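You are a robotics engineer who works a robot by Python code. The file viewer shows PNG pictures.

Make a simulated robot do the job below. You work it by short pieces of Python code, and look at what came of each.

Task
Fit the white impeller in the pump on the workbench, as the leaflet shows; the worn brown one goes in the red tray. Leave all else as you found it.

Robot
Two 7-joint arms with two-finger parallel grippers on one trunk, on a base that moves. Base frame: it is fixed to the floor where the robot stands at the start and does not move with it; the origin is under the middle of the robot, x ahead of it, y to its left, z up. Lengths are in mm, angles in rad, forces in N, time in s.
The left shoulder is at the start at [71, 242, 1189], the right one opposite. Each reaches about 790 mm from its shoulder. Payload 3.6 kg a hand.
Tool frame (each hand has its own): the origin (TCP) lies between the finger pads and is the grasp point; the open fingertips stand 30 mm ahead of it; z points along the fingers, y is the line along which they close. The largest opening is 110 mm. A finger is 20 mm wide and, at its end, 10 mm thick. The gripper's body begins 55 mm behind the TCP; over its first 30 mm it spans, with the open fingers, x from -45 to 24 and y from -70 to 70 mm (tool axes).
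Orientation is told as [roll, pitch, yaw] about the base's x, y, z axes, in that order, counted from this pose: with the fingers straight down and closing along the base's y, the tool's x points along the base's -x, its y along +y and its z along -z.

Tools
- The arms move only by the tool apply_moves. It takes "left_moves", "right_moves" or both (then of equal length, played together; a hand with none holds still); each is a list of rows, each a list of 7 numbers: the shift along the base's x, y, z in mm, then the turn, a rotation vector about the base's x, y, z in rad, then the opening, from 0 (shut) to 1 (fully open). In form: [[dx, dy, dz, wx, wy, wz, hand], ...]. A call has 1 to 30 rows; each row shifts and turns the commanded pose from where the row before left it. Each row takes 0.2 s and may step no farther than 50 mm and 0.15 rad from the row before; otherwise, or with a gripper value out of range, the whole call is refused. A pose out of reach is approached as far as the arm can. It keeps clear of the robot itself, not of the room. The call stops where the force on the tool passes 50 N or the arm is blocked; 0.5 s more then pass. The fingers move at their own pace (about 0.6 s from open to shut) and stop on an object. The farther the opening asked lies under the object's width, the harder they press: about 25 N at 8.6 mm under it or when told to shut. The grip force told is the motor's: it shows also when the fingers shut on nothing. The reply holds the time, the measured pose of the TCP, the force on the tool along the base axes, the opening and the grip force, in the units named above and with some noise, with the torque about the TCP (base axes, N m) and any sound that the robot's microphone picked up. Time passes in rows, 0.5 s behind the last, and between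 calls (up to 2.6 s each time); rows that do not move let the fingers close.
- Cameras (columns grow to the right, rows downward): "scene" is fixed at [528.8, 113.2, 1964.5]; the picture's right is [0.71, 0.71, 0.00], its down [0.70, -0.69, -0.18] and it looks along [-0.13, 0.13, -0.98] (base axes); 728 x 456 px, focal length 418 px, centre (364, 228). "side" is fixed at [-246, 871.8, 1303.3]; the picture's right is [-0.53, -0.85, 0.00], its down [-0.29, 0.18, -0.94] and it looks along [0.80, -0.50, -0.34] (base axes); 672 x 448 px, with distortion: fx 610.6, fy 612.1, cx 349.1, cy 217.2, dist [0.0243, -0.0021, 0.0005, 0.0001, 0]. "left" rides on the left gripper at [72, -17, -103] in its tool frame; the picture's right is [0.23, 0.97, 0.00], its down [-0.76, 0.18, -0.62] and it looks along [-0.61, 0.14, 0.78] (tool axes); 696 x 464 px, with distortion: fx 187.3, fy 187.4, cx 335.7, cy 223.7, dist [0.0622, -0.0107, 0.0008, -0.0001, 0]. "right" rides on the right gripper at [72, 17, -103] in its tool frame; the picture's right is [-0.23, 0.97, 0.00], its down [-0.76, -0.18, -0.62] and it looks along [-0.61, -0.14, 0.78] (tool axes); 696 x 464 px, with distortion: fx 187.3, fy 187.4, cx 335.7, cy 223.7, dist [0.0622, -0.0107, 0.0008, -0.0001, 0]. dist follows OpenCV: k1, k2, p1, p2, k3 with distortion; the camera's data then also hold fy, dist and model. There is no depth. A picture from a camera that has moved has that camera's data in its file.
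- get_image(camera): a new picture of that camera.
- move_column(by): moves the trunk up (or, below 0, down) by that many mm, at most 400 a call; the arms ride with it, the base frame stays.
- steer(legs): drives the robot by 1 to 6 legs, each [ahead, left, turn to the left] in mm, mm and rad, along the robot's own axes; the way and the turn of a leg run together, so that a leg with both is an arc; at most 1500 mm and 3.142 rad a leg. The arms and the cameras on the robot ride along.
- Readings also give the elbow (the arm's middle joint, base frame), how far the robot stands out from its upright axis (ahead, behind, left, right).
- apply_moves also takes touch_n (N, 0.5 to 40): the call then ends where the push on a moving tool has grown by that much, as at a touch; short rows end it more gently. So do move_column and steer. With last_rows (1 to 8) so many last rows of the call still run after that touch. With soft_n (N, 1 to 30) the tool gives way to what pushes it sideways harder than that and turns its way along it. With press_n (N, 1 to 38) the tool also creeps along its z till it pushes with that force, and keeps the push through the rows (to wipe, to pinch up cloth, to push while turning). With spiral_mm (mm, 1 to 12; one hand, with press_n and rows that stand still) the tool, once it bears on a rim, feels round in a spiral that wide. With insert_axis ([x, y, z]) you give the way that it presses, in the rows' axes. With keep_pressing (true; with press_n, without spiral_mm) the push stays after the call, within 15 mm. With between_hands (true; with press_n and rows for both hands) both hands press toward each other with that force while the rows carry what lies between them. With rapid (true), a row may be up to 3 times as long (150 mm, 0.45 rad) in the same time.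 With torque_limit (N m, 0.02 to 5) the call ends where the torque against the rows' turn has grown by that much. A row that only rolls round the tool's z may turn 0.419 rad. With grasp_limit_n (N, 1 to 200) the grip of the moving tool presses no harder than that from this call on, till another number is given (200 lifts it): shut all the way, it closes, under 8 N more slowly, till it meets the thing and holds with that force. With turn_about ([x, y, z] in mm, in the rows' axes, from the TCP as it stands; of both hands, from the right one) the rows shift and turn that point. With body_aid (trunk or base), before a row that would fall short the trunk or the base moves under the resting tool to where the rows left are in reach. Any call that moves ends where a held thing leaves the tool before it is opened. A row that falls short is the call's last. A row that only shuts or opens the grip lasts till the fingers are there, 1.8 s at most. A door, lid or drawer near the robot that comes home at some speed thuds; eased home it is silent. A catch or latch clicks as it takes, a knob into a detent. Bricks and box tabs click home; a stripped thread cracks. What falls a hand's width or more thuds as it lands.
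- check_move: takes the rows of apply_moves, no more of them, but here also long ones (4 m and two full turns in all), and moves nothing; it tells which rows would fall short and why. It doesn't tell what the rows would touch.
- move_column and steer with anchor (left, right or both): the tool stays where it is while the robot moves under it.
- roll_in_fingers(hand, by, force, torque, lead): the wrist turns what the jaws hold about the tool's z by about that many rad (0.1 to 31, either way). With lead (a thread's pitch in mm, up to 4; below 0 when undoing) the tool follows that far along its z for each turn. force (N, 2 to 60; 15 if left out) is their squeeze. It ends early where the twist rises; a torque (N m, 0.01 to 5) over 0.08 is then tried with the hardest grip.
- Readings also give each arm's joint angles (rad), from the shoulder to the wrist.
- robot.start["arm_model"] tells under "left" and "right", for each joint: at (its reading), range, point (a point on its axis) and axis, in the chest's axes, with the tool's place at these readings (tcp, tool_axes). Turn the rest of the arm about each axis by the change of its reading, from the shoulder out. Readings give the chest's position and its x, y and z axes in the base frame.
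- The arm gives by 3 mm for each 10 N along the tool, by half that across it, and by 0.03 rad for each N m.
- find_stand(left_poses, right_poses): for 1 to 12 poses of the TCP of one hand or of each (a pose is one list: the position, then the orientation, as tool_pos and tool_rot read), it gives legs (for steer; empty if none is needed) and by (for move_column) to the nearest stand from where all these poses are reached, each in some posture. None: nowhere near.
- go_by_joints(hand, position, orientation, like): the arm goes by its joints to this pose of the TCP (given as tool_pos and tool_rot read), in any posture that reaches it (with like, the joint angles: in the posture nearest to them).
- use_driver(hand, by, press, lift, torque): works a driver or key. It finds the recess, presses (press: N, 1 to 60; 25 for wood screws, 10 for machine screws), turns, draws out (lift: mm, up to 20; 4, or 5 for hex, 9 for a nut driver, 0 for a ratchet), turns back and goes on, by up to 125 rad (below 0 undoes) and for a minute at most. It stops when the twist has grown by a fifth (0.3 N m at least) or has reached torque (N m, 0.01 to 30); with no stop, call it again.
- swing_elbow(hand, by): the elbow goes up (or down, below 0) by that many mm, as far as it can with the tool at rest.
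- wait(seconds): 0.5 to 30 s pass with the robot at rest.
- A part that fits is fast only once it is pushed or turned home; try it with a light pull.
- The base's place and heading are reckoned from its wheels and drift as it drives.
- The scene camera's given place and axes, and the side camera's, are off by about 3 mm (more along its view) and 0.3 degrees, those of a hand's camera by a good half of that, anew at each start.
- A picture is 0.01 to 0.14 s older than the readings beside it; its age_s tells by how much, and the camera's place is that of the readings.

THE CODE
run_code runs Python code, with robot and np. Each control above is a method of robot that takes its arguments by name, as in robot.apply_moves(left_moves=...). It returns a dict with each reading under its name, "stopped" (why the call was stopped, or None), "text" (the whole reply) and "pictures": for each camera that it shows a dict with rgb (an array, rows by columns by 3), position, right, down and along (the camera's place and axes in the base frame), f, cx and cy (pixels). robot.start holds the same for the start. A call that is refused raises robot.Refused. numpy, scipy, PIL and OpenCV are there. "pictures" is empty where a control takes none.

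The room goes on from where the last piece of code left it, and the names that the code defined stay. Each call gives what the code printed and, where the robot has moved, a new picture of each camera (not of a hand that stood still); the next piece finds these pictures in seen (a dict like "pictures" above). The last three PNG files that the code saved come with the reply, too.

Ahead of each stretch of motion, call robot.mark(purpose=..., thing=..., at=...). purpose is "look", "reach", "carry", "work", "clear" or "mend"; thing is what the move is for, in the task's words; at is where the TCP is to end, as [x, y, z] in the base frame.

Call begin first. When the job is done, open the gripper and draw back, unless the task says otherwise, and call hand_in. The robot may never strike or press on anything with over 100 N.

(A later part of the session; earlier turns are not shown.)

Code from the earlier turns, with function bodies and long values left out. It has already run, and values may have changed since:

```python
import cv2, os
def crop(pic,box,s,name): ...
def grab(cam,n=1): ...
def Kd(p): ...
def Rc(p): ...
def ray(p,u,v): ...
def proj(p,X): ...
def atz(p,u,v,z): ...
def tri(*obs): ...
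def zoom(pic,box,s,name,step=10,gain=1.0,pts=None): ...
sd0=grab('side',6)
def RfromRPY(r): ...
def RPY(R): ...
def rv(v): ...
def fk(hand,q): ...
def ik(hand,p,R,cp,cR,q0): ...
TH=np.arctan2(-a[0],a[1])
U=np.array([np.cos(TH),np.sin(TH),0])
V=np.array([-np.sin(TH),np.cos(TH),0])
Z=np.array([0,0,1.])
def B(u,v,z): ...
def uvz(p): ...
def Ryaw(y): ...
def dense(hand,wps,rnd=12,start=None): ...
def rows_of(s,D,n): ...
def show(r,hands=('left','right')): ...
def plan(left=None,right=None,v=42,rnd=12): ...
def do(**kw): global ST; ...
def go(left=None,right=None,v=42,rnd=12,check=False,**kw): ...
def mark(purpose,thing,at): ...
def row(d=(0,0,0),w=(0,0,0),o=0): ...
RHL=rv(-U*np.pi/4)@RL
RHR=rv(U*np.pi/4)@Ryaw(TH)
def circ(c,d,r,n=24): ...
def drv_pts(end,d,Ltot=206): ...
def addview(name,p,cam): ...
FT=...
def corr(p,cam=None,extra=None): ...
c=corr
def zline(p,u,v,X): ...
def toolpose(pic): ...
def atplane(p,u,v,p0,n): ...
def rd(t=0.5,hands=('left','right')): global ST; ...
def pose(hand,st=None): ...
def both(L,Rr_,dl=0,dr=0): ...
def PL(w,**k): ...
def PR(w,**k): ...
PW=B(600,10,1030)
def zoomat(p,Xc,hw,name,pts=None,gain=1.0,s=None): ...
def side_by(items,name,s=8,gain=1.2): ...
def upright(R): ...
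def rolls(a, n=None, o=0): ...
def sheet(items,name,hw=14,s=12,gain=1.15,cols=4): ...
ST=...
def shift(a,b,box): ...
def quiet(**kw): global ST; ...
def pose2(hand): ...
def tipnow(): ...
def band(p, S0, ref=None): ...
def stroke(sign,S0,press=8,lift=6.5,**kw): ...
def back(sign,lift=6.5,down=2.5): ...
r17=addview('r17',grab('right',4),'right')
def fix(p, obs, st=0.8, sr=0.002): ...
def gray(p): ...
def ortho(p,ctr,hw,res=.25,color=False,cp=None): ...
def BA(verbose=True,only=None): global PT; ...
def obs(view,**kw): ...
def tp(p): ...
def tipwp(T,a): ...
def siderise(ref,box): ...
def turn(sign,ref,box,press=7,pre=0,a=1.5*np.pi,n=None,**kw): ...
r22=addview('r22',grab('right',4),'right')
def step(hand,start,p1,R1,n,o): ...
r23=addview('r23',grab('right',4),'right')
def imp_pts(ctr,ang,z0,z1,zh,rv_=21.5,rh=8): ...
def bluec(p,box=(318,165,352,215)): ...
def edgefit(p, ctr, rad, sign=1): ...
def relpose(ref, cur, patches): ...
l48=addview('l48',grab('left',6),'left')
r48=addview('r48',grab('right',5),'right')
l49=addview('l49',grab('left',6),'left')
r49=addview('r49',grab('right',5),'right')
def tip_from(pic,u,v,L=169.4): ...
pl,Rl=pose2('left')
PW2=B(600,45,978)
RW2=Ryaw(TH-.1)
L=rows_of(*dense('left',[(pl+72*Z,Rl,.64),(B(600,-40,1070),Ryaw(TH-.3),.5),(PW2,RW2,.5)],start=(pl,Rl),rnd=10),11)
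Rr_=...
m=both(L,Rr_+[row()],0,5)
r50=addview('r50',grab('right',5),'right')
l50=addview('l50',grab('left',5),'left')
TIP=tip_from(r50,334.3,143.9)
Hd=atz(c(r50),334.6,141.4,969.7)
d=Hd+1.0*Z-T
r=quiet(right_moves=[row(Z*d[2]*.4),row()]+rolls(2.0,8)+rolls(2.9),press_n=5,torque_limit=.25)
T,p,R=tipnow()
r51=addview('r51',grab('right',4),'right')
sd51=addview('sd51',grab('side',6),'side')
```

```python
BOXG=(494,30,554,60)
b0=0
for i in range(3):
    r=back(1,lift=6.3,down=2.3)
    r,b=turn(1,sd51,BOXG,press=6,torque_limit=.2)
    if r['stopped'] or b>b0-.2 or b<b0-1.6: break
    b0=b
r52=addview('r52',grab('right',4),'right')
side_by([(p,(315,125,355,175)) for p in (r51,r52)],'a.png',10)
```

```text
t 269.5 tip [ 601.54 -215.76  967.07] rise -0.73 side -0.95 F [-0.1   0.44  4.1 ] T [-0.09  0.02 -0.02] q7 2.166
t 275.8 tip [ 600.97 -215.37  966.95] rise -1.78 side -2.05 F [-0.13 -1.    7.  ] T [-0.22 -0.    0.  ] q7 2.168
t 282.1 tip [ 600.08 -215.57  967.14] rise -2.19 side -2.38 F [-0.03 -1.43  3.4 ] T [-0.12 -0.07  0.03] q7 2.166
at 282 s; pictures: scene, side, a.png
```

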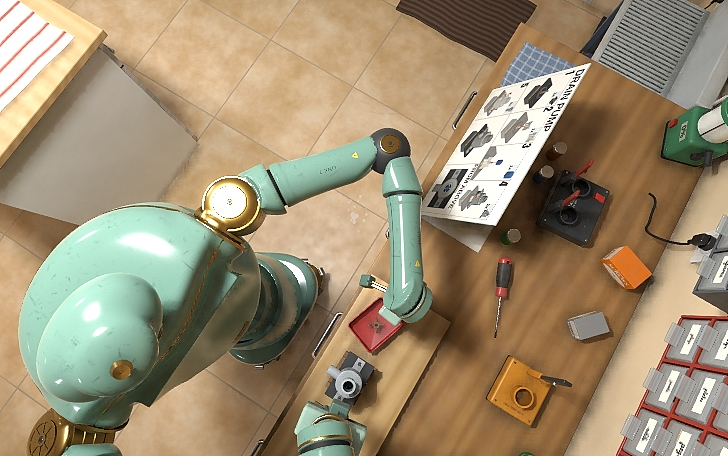

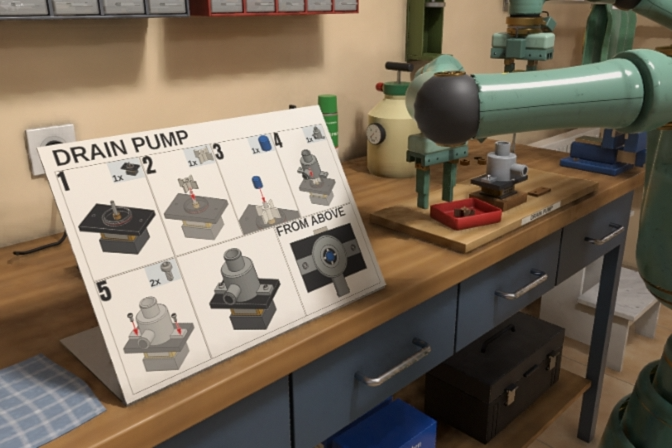

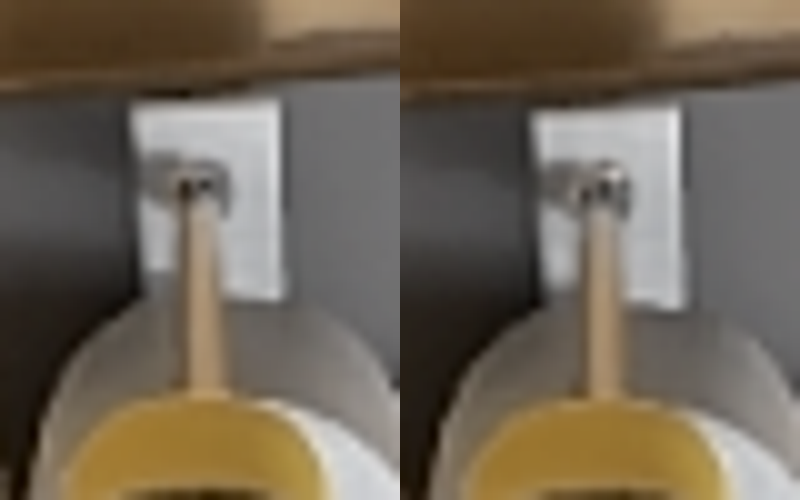

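```python
print(uvz(tipnow()[1]),uvz(tp(r51)[0]),uvz(tp(r52)[0]))
def back(sign,lift=6.5,down=2.5,side=np.zeros(3),a=1.5*np.pi):
    return quiet(right_moves=[row(Z*lift)]+rolls(-sign*a)+[row(side-Z*down)])
r=back(1,lift=6.0,down=2.3,side=-.7*V)
r,b=turn(1,sd51,BOXG,press=7,torque_limit=.15);print(uvz(tipnow()[1]))
if not r['stopped']:
    r=back(1,lift=6.3,down=2.3)
    r,b=turn(1,sd51,BOXG,press=9,n=24,torque_limit=.13);print(uvz(tipnow()[1]))
r53=addview('r53',grab('right',4),'right')
side_by([(p,(315,125,355,175)) for p in (r52,r53)],'a.png',10)
```

```text
[ 600.31 -214.46 1136.56] [ 600.36 -216.04 1138.22] [ 600.07 -214.24 1136.73]
t 288.4 tip [ 600.08 -216.26  965.03] rise -3.20 side -0.02 F [ 0.01 -0.82  5.2 ] T [-0.07 -0.08 -0.01] q7 2.178
[ 598.99 -215.74 1134.45]
  > ['stopped in row 17 (right hand): the torque grew by the amount asked; the commanded pose is now the measured one']
Traceback (most recent call last):
  File "code67", line 9, in <module>
    r,b=turn(1,sd51,BOXG,press=9,n=24,torque_limit=.13);print(uvz(tipnow()[1]))
        ~~~~^^^^^^^^^^^^^^^^^^^^^^^^^^^^^^^^^^^^^^^^^^^
  File "code38", line 7, in turn
    T,p,R=tipnow(); b=siderise(ref,box)
                      ~~~~~~~~^^^^^^^^^
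  File "code38", line 3, in siderise
    q=grab('side',6); s=shift(ref,q,box); return -s[1]*2.2, s[0]*2.1
                        ~~~~~^^^^^^^^^^^
  File "code30", line 10, in shift
    w=np.eye(2,3,dtype=np.float32);_,w=cv2.findTransformECC(f(a),f(b),w,cv2.MOTION_TRANSLATION,(3,100,1e-6),None,1);return w[:,2]
                                       ~~~~~~~~~~~~~~~~~~~~^^^^^^^^^^^^^^^^^^^^^^^^^^^^^^^^^^^^^^^^^^^^^^^^^^^^^^^^
cv2.error: OpenCV(4.12.0) /io/opencv/modules/video/src/ecc.cpp:589: error: (-7:Iterations do not converge) The algorithm stopped before its convergence. The correlation is going to be minimized. Images may be uncorrelated or non-overlapped in function 'findTransformECC'
at 295 s; pictures: scene, right, side
```

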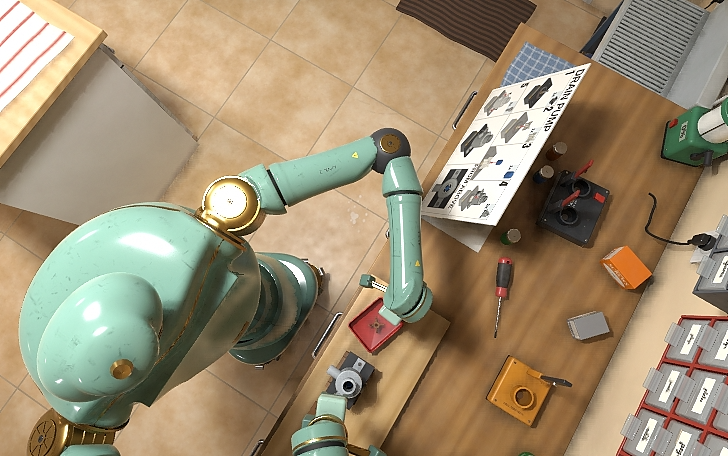

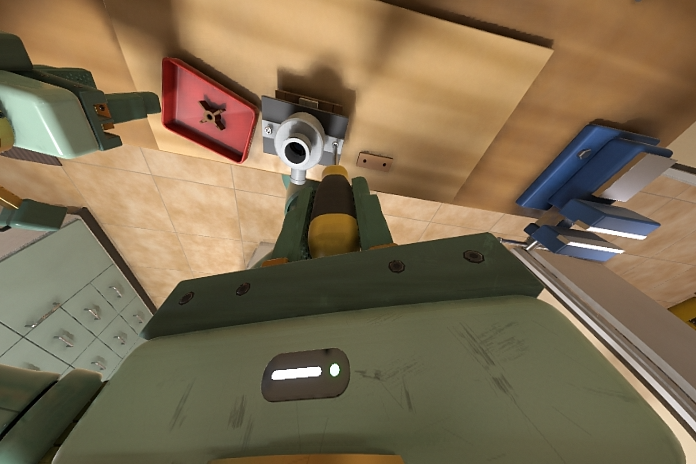

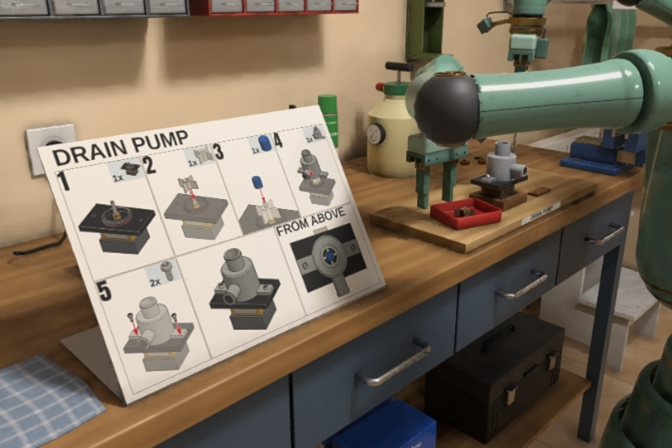

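```python
def siderise(ref,box):
    try:
        q=grab('side',6); s=shift(ref,q,box); return -s[1]*2.2, s[0]*2.1
    except cv2.error: return np.nan,np.nan
show(ST,['right']);T,p,R=tipnow();print(uvz(T),uvz(p))
r53=addview('r53',grab('right',5),'right');l53=addview('l53',grab('left',4),'left')
zoom(r53,(250,85,360,195),9,'a.png',pts=proj(c(r53),[PT['sR'],PT['sL']+3.5*Z,T]))
```

```text
t 295.4 stopped: stopped in row 17 (right hand): the torque grew by the amount asked; the commanded pose is now the measured one
  right uvz [ 600.73 -214.32 1134.3 ] rot [0.005, 0.024, -2.479] F [ 0.29 -0.07 -0.4 ] T [0.0, 0.0, 0.02] open 29.2 grip 24.4 q [ 2.2   0.17 -1.73  1.6  -1.68  1.8   0.38]
  > right joints allow a turn about the tool's z of: [2.618, -3.316]
  > stopped in row 17 (right hand): the torque grew by the amount asked; the commanded pose is now the measured one
[ 601.46 -215.27  965.16] [ 600.43 -214.82 1134.59]
at 295 s; pictures: a.png
```

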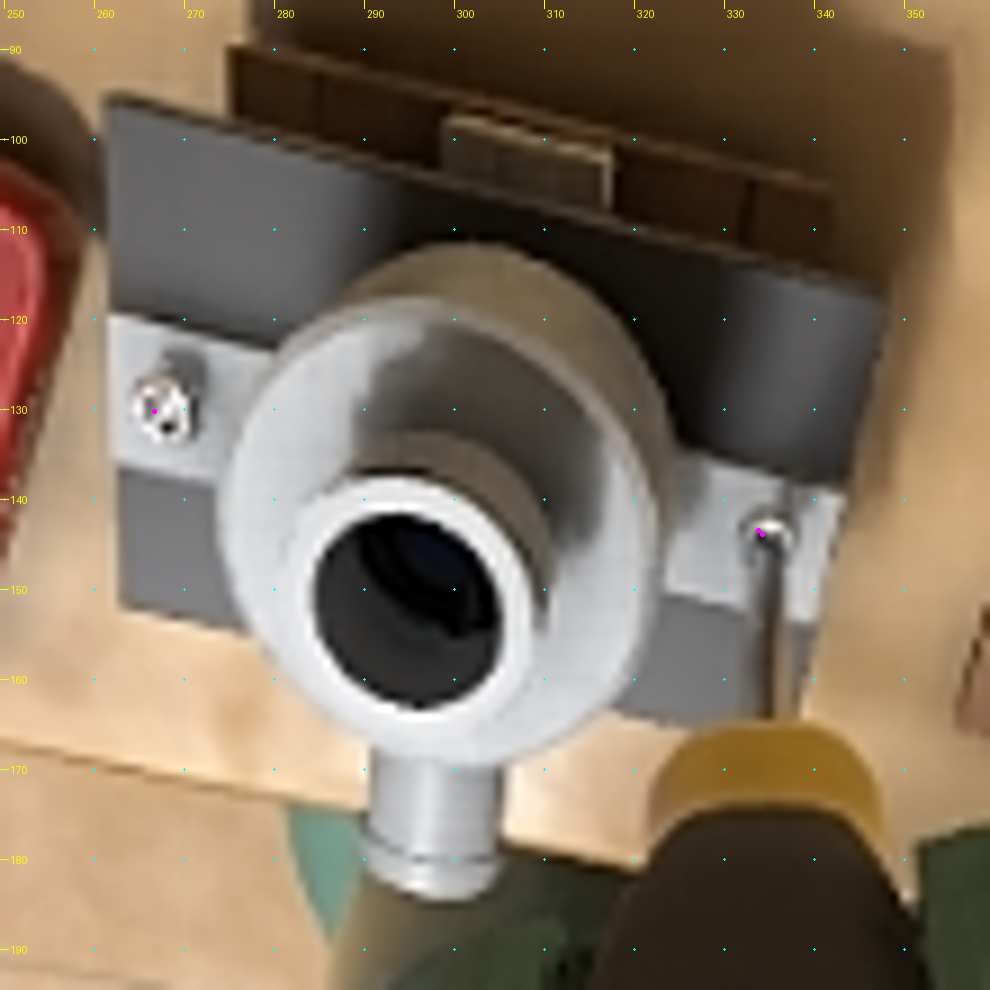

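```python
y0=ST['right_joint angles'][6]
r=do(right_moves=[row(-Z*1.5),row(),row()]+rolls(.48,16),press_n=12,torque_limit=.35)
print('turned',r['right_joint angles'][6]-y0,uvz(tipnow()[0]))
r54=addview('r54',grab('right',5),'right')
side_by([(p,(305,125,365,255)) for p in (r53,r54)],'a.png',7)
```

```text
t 302.0 stopped: None
  right uvz [ 598.29 -214.67 1135.3 ] rot [0.006, 0.035, -2.945] F [ 0.37 -0.6  11.7 ] T [-0.04, 0.01, 0.29] open 29.2 grip 24.2 q [ 2.19  0.17 -1.72  1.61 -1.7   1.81  0.85]
  > right joints allow a turn about the tool's z of: [2.094, -3.84]
turned 0.471 [ 601.02 -215.64  966.17]
at 302 s; pictures: scene, right, side, a.png
```

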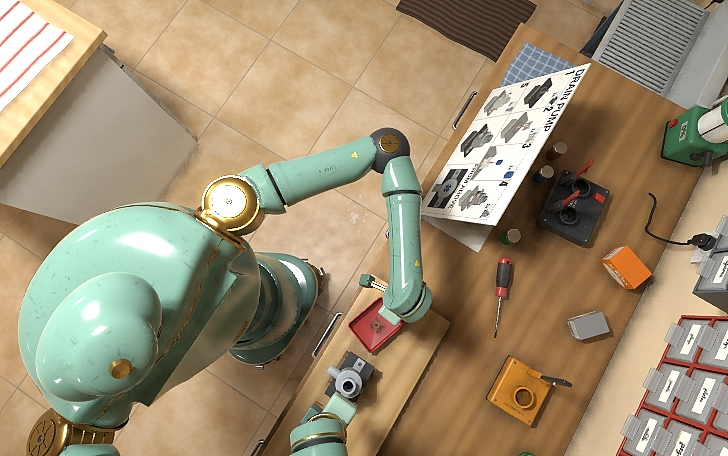

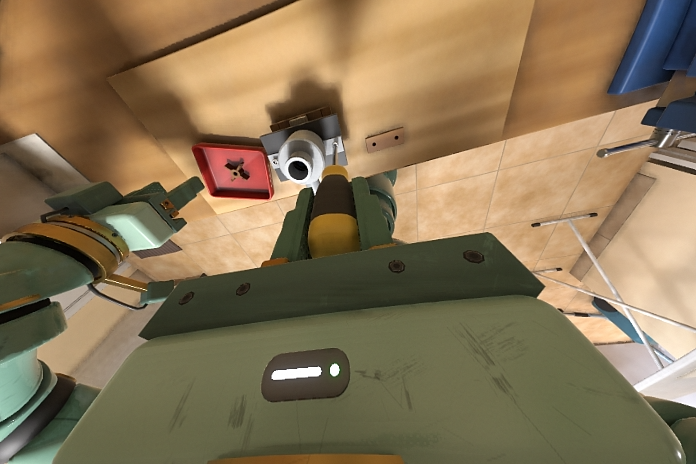

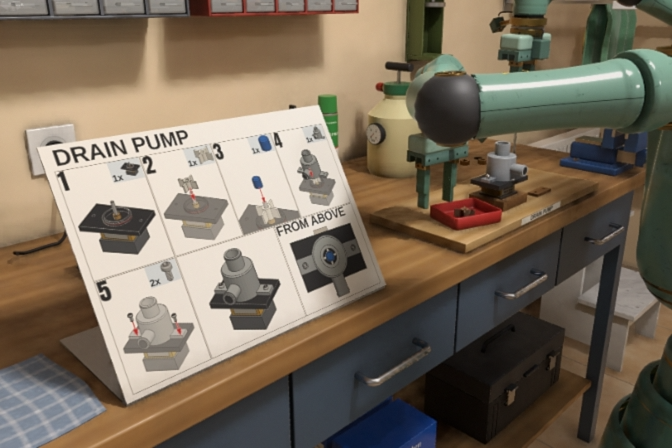

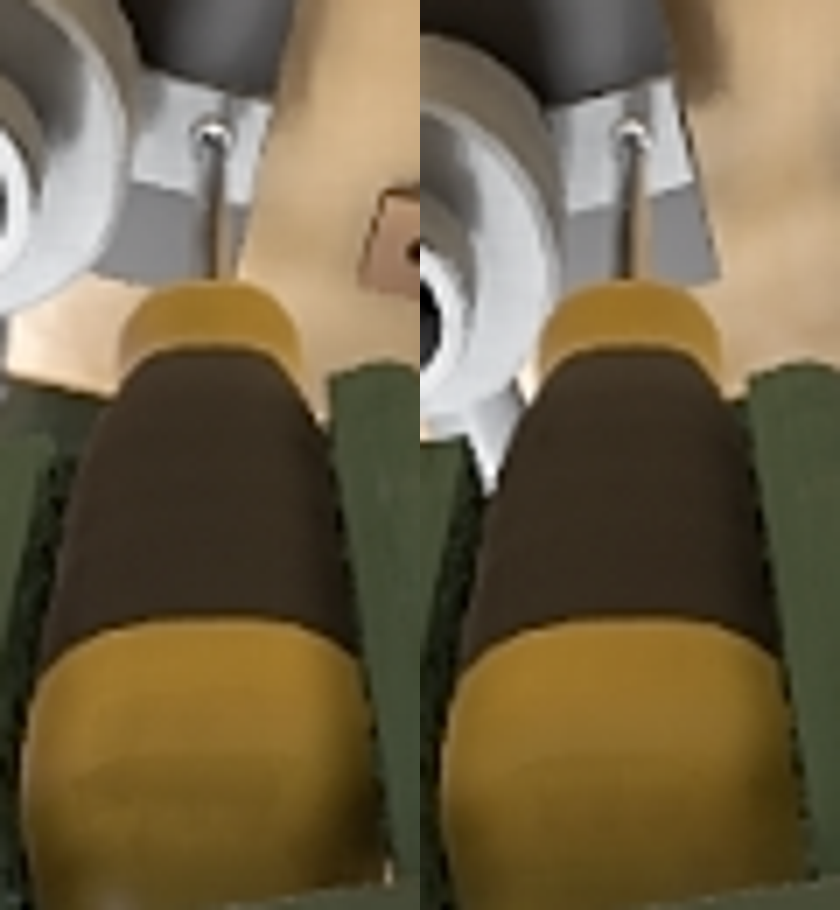

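```python
sd54=addview('sd54',grab('side',8),'side')
def torq(n=3):
    global ST
    t=[]
    for i in range(n): ST=robot.wait(seconds=.5);t.append(ST['right_torque'][2])
    return np.round(t,2)
y0=ST['right_joint angles'][6]
r=do(right_moves=rolls(.18,6),press_n=12,torque_limit=.12)
print('turned',r['right_joint angles'][6]-y0,uvz(tipnow()[0]))
sd55=addview('sd55',grab('side',8),'side');print(shift(sd54,sd55,(500,0,545,14))*2.1)
side_by([(p,(475,0,560,75)) for p in (sd54,sd55)],'a.png',8)
```

```text
t 305.1 stopped: stopped in row 6 (right hand): the torque grew by the amount asked; the commanded pose is now the measured one
  right uvz [ 599.7  -215.21 1134.2 ] rot [0.001, 0.028, -3.114] F [-0.07 -0.29  1.3 ] T [-0.03, -0.02, 0.09] open 29.2 grip 24.0 q [ 2.19  0.17 -1.72  1.6  -1.7   1.82  1.01]
  > right joints allow a turn about the tool's z of: [2.443, -4.014]
  > stopped in row 6 (right hand): the torque grew by the amount asked; the commanded pose is now the measured one
turned 0.15900000000000003 [ 601.47 -215.35  965.45]
[-0.26  0.13]
at 305 s; pictures: scene, right, side, a.png
```

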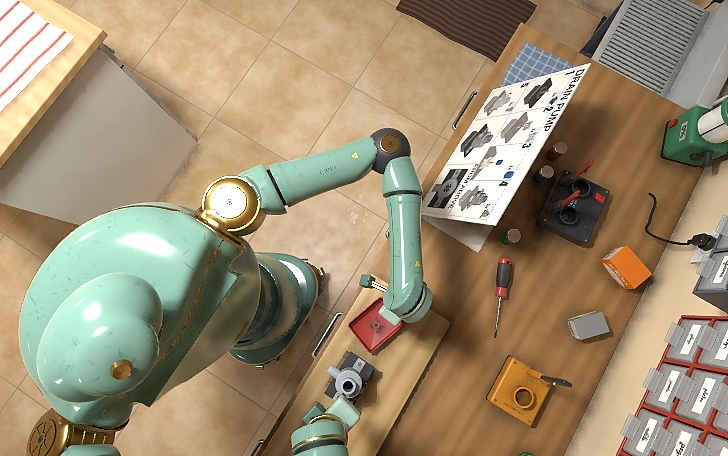

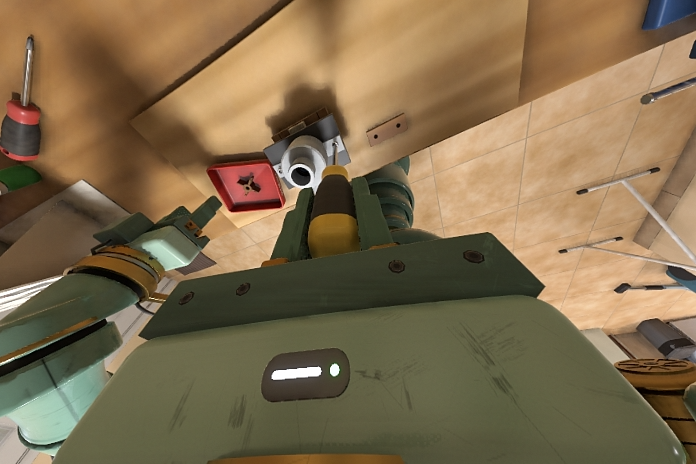

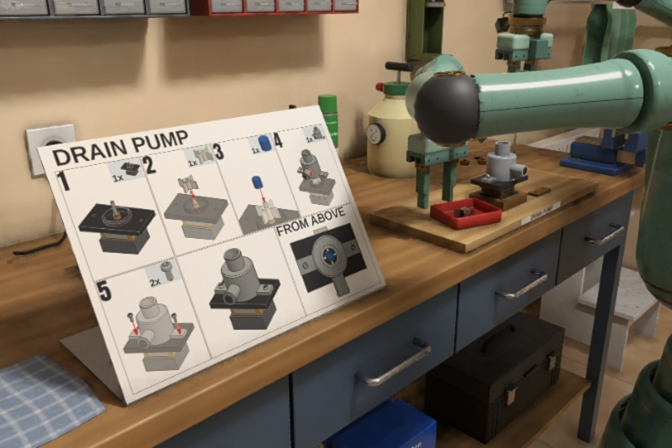

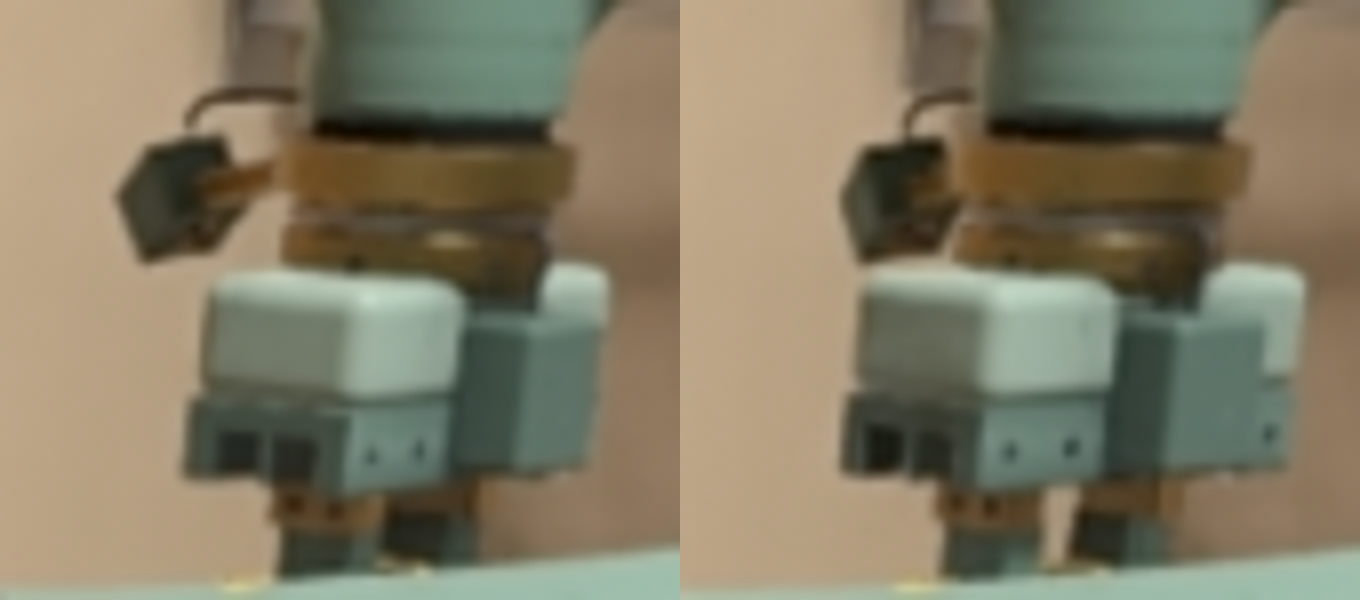

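```python
r55=addview('r55',grab('right',3),'right');TIP=tip_from(r55,335.0,144.0);print(TIP)
T,p,R=tipnow();Ru=upright(Ryaw(0.594))
s_,D_=dense('right',[tipwp(T+85*Z,2.5),tipwp(B(600.5,-128,1050),1.2),tipwp(B(600.5,-128,977),0)],rnd=45,start=(p+8*Z,R))
rows=[row(Z*8)]+rows_of(s_,D_,13)+[row()]
mark('reach','left screw',tipwp(B(600.5,-128,977),0)[0])
r=do(right_moves=rows,rapid=True)
T,p,R=tipnow();print(uvz(T))
r56=addview('r56',grab('right',5),'right');l56=addview('l56',grab('left',5),'left');sd56=addview('sd56',grab('side',6),'side')
X=np.array([PT['sL']+3.5*Z,T])
sheet([(r56,k) for k in ('h1','h2','pFR','pFL','pBR','sR')]+[(r56,X),(sd56,X)],'a.png',hw=12,s=13)
zoom(l56,(0,135,110,215),9,'b.png',pts=proj(c(l56),np.vstack([X,PT['pBL']])),gain=1.2)
```

```text
[ -3.54   0.68 169.4 ]
t 308.2 stopped: None
  right uvz [ 601.57 -127.11 1143.5 ] rot [-0.003, 0.028, 0.587] F [ 0.5   0.81 -0.4 ] T [0.0, -0.02, 0.0] open 29.2 grip 24.5 q [ 2.21 -0.14 -1.75  1.22 -1.6   1.87 -2.8 ]
  > right joints allow a turn about the tool's z of: [5.76, -0.175]
[ 600.14 -127.73  975.5 ]
at 308 s; pictures: scene, right, side, a.png, b.png
```

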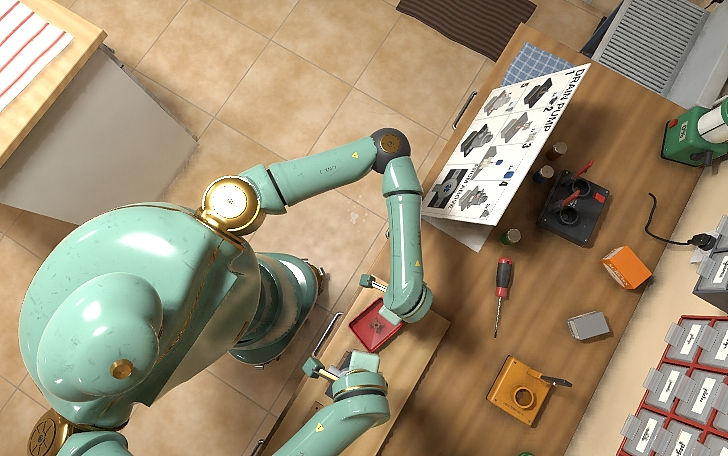

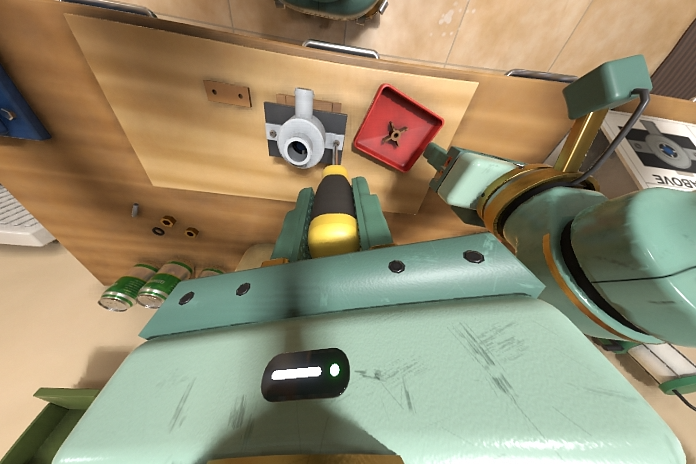

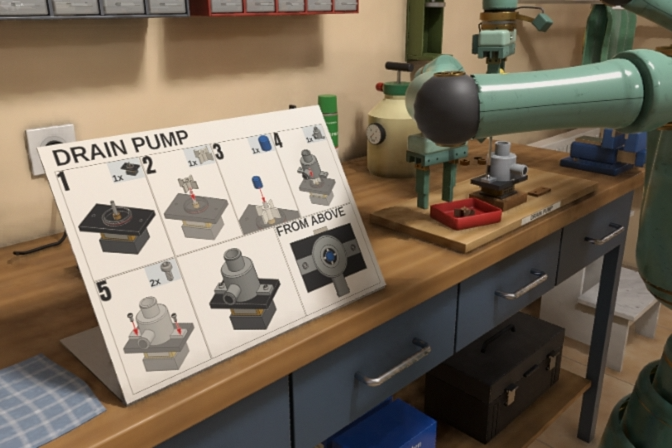

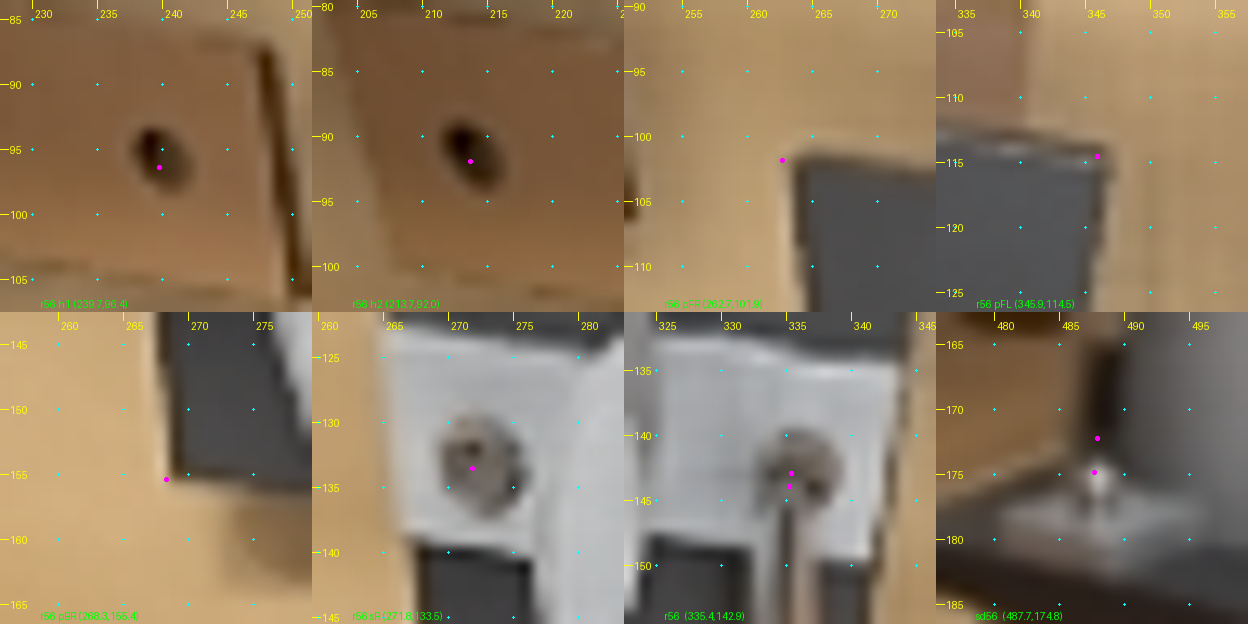

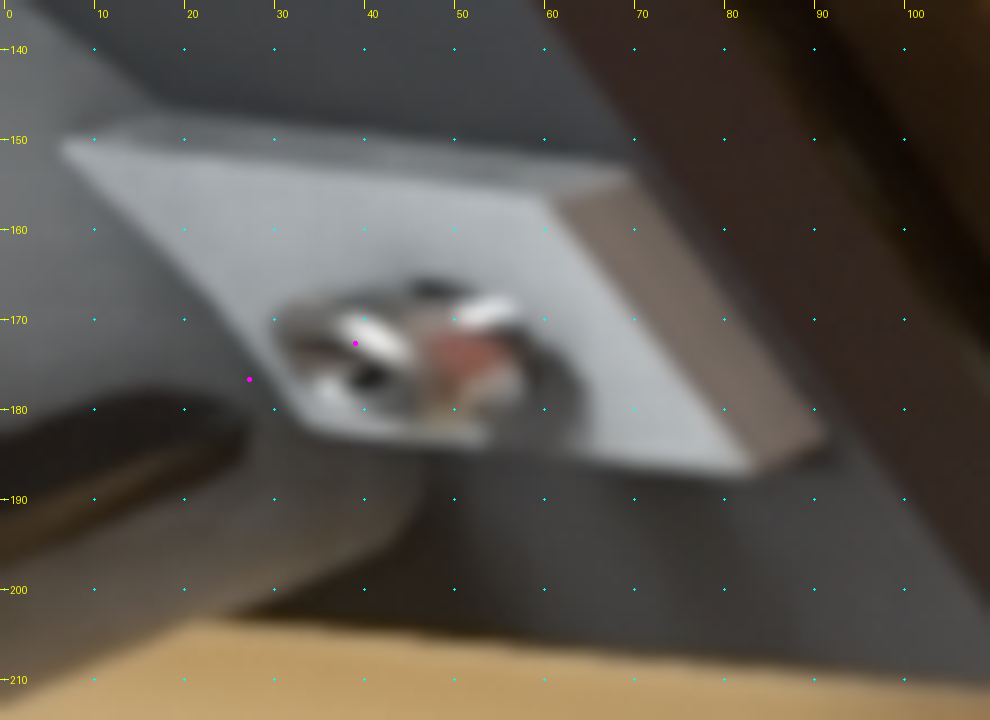

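```python
print(fix(r56,[('h1',240,95.8),('h2',213.9,91.4),('pFR',263.2,101.3),('pFL',346.9,114.4),('pBR',268.8,155.3),('sR',272.5,133.4)]))
s=shift(l50,l56,(130,25,330,200));print(s,fix(l56,[('pFL',39+s[0],107.8+s[1]),('pBL',115.3+s[0],211.6+s[1])]))
T,e=tri((c(l56),26.5,182),(c(r56),335.2,144.6));Hd,e2=tri((c(l56),37.3,175.7),(c(r56),336.1,143.0));p,R=tp(r56)
print('tip',uvz(T),e,R.T@(T-p),'head',uvz(Hd),e2,'hole',uvz(PT['sL']),uvz(PT['HL']))
```

```text
0.21257867428641933
[0.09 0.13] 0.5683663634503944
tip [ 601.27 -128.57  976.4 ] [0.2, 0.2] [ -4.5    0.76 169.23] head [ 600.02 -127.55  971.35] [0.1, 0.1] hole [ 600.15 -127.61  966.68] [ 600.05 -127.92  957.09]
at 308 s; pictures: none, as the robot has not moved
```

```python
TIP=np.array([-4.4,.7,169.2]);d=Hd-T
mark('work','left screw',p+d)
r=quiet(right_moves=[row([d[0],d[1],d[2]*.6])])
r=quiet(right_moves=[row(Z*d[2]*.4),row()]+rolls(2.0,8)+rolls(2.95),press_n=5,torque_limit=.25)
T,p,R=tipnow();print('t',r['time'],'tip',uvz(T),'F',uvz(np.array(r['right_ft_force'])),'T',uvz(np.array(r['right_torque'])))
sd57=addview('sd57',grab('side',6),'side');LL=[l56,grab('left',4)]
BOXL=(470,30,530,62)
if not r['stopped'] and T[2]>966.3:
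    b0=0
    for i in range(2):
        r=back(1,lift=6.3,down=2.3)
        r,b=turn(1,sd57,BOXL,press=6,torque_limit=.2);LL.append(grab('left',4))
        if r['stopped'] or b>b0-.2 or b<b0-1.6: break
        b0=b
side_by([(q,(0,145,75,205)) for q in LL],'a.png',5)
```

```text
t 312.9 tip [ 599.8  -127.62  967.21] F [ 0.85 -0.3   2.8 ] T [ 0.03 -0.09  0.01]
t 319.4 tip [ 599.07 -126.62  967.24] rise -1.21 side 2.45 F [ 0.71 -0.47  4.4 ] T [ 0.02 -0.11 -0.01] q7 2.22
t 325.8 tip [ 598.86 -127.04  967.4 ] rise -1.81 side 2.24 F [ 1.34 -0.42  3.5 ] T [-0.07 -0.16  0.02] q7 2.225
at 326 s; pictures: scene, right, side, a.png
```

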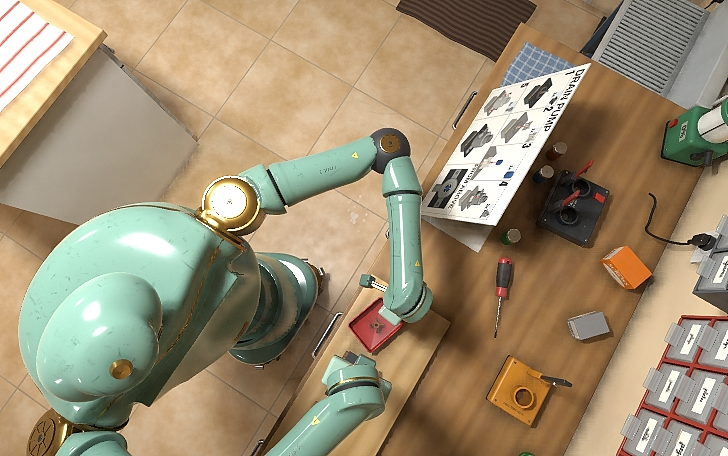

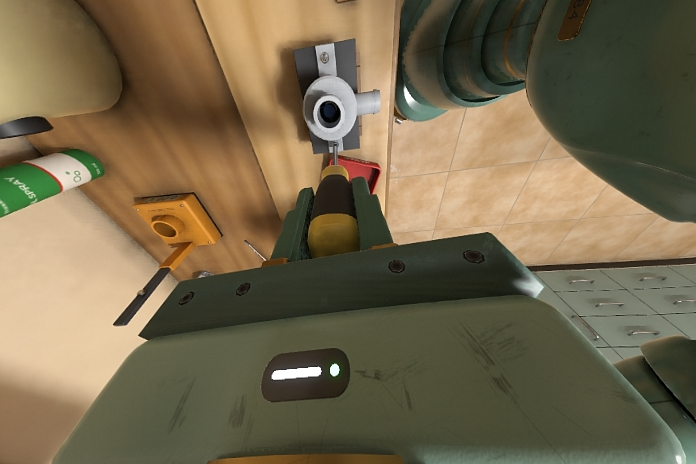

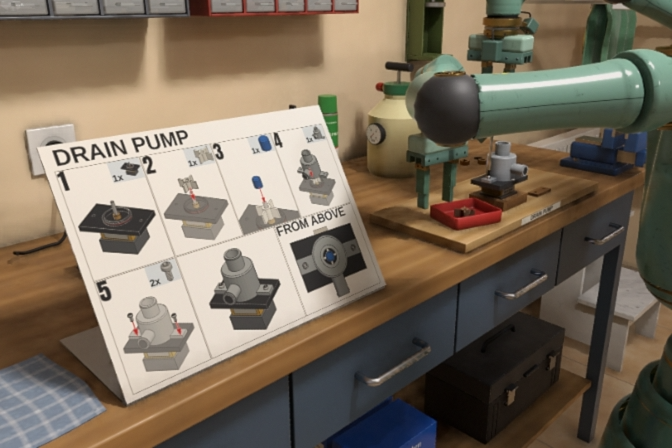

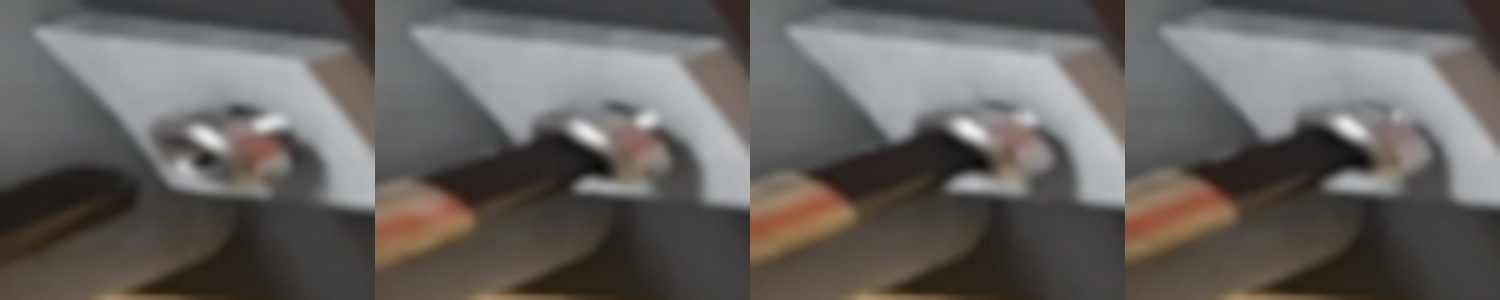

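```python
LL=[LL[-1]]
for i in range(2):
    r=back(1,lift=6.0,down=2.3,side=(.7*U-.3*V)*(i==0))
    r,b=turn(1,sd57,BOXL,press=7,torque_limit=.15);LL.append(grab('left',4))
    if r['stopped']: break
if not r['stopped']:
    r=back(1,lift=6.3,down=2.3)
    r,b=turn(1,sd57,BOXL,press=10,n=24,torque_limit=.14);LL.append(grab('left',4))
side_by([(q,(0,145,75,205)) for q in LL],'a.png',5)
```

```text
t 332.0 tip [ 598.78 -128.17  966.28] rise -2.41 side 1.13 F [-0.24 -0.15  6.  ] T [-0.04  0.07  0.02] q7 2.208
t 338.3 tip [ 599.05 -127.84  965.95] rise -3.42 side 1.62 F [ 0.54 -0.33  5.7 ] T [-0.14 -0.16  0.  ] q7 2.211
  > ['stopped in row 16 (right hand): the torque grew by the amount asked; the commanded pose is now the measured one']
t 345.1 tip [ 599.79 -128.55  966.12] rise nan side nan F [ 1.15 -0.37 -0.3 ] T [ 0.07 -0.07  0.02] q7 0.15
at 345 s; pictures: scene, right, side, a.png
```

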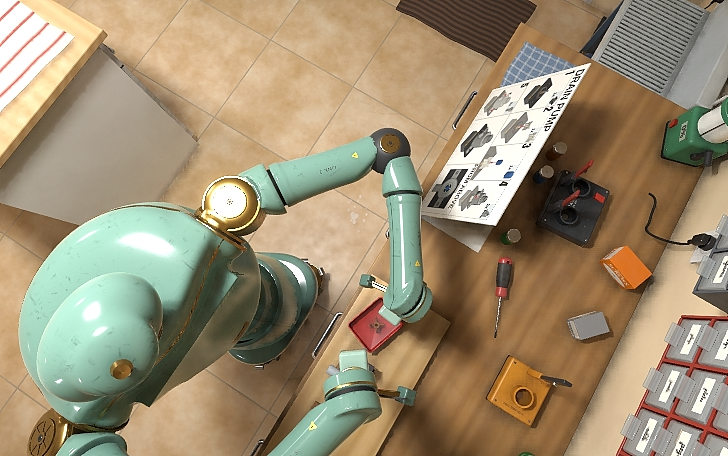

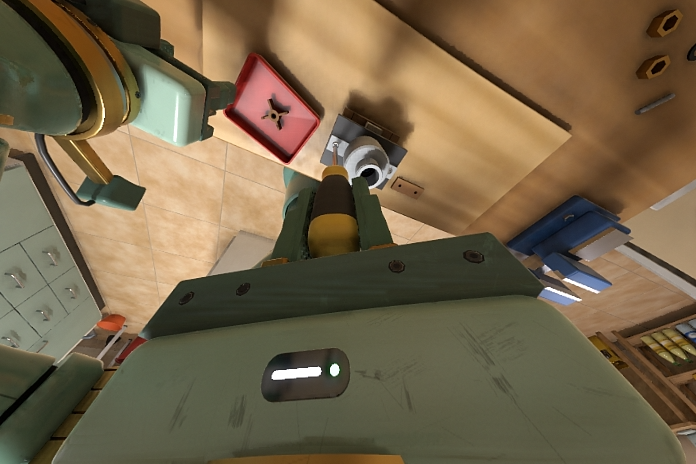

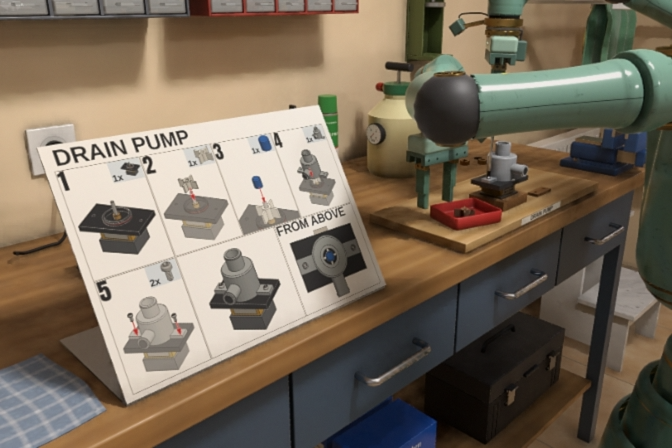

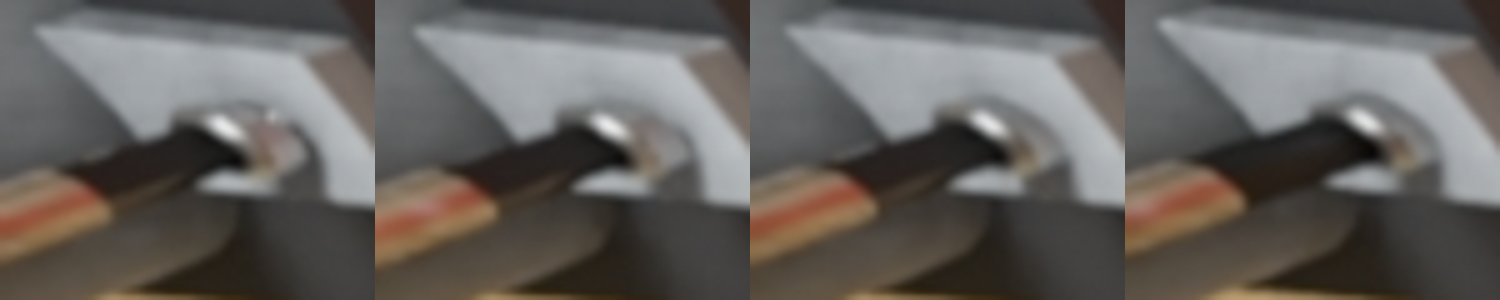

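```python
y0=ST['right_joint angles'][6]
r=do(right_moves=[row(-Z*1.5),row(),row()]+rolls(.36,6)+rolls(.42,14),press_n=12,torque_limit=.37)
print('turned',r['right_joint angles'][6]-y0,uvz(tipnow()[0]))
l58=addview('l58',grab('left',5),'left');r58=addview('r58',grab('right',5),'right');sd58=addview('sd58',grab('side',6),'side')
side_by([(q,(0,145,75,205)) for q in (LL[-1],l58)]+[(q,(465,135,535,195)) for q in (sd0,sd58)],'a.png',5)
```

```text
t 350.7 stopped: stopped in row 15 (right hand): the torque grew by the amount asked; the commanded pose is now the measured one
  right uvz [ 599.43 -127.02 1133.4 ] rot [0.001, 0.033, -2.757] F [0.74 0.54 0.2 ] T [-0.02, -0.01, 0.06] open 29.2 grip 24.7 q [ 2.24 -0.12 -1.79  1.31 -1.56  1.75  0.65]
  > right joints allow a turn about the tool's z of: [2.269, -3.665]
  > stopped in row 15 (right hand): the torque grew by the amount asked; the commanded pose is now the measured one
turned 0.496 [ 601.13 -128.16  965.57]
at 351 s; pictures: scene, right, side, a.png
```

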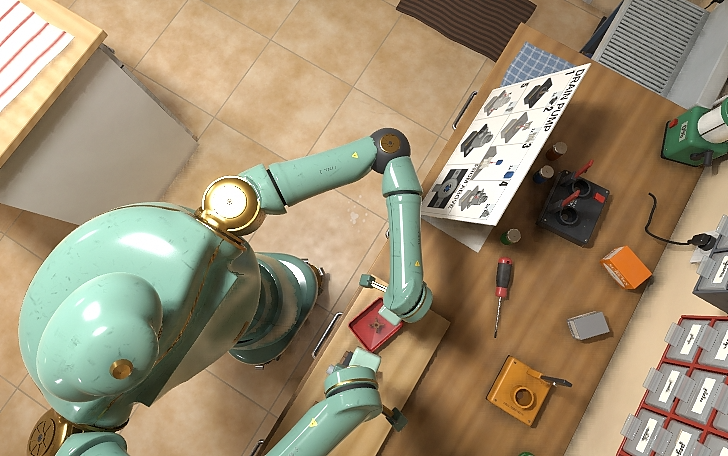

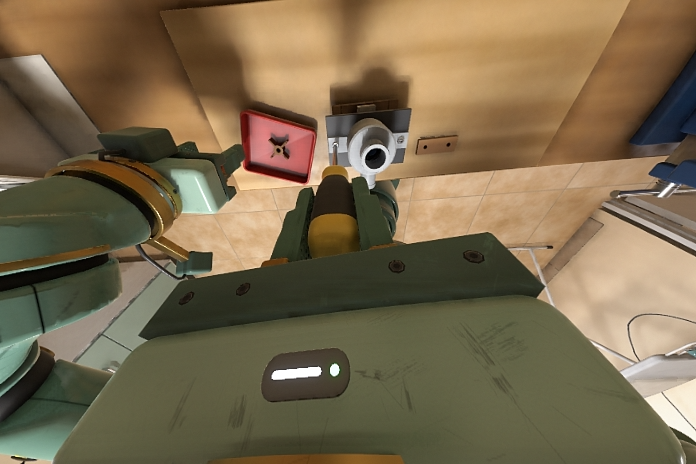

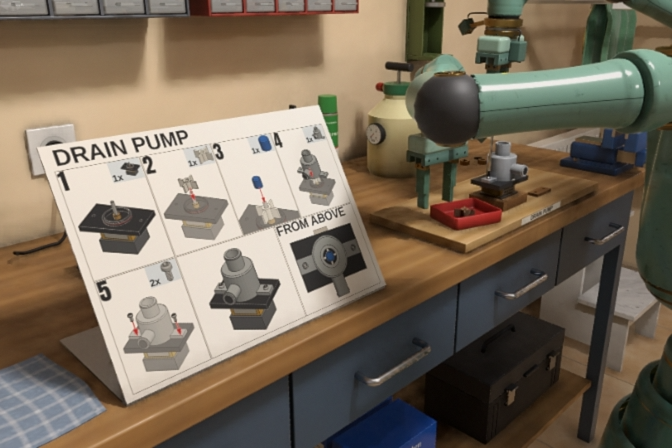

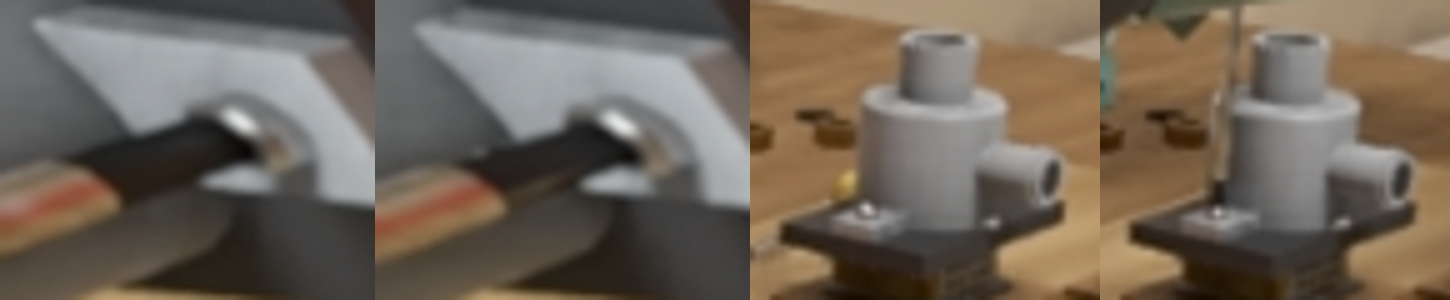

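```python
T,p,R=tipnow()
ax=TIP/np.linalg.norm(TIP)
RGb=rv(np.cross(RHR@ax,RHL[:,0]))@RHR
PHLb=B(561,-268,1165); PGb=PHLb+RHL@np.array([-29.5,0,15.0])
Ru=upright(Ryaw(0.594))
s_,D_=dense('right',[tipwp(T+88*Z,2.75),(B(590,-190,1232),Ryaw(-1.0),0),(B(570,-255,1218),rv(U*.42)@Ryaw(TH-.3),0),(PGb,RGb,0)],rnd=25,start=(p+8*Z,R))
Rr_=[row(Z*8)]+rows_of(s_,D_,24)
pl,Rl=pose2('left')
L=rows_of(*dense('left',[(B(595,30,1060),rv(-U*.1)@Ryaw(TH-.6),.5),(B(575,-110,1185),rv(-U*.6)@Ryaw(TH-1.35),.5),(PHLb-60*RHL[:,2],RHL,.5),(PHLb-38*RHL[:,2],RHL,.5)],start=(pl,Rl),rnd=12),17)
m=both(L,Rr_,13,0);print(len(m['left_moves']),max(np.linalg.norm(x[3:6]) for x in L+Rr_),robot.check_move(**m)['text'])
mark('carry','screwdriver',PGb)
r=do(**m)
l59=addview('l59',grab('left',4),'left');r59=addview('r59',grab('right',4),'right')
pr,Rr=pose2('right');pl,Rl=pose2('left');print('right tcp in left',Rl.T@(pr-pl),'axis',Rl.T@Rr@ax*100)
pl,Rl=tp(l59);X=drv_pts(pl+Rl@np.array([-66.5,0,53]),Rl[:,0])
zoom(l59,(280,0,420,270),4,'b.png',pts=proj(c(l59),X),gain=1.3)
```

```text
30 0.1460444734196202 every row is in reach
t 357.0 stopped: None
  left uvz [ 560.21 -241.69 1191.4 ] rot [0.001, -0.782, -1.34] F [-0.78  0.18  0.6 ] T [0.02, 0.03, -0.02] open 54.0 grip 0.0 q [ 1.6   0.47 -0.97  2.    2.21 -1.58  0.44]
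  right uvz [ 559.91 -299.04 1174.9 ] rot [0.783, 0.018, 0.243] F [ 0.05  0.19 -1.7 ] T [-0.03, -0.01, -0.01] open 29.2 grip 24.5 q [ 1.87  0.88 -1.35  2.09 -1.39  1.26 -2.27]
  > left joints allow a turn about the tool's z of: [4.189, -3.491]
  > right joints allow a turn about the tool's z of: [6.109, -0.698]
right tcp in left [-29.69  -1.65  51.81] axis [100.     0.68   0.17]
at 357 s; pictures: scene, right, left, side, b.png
```

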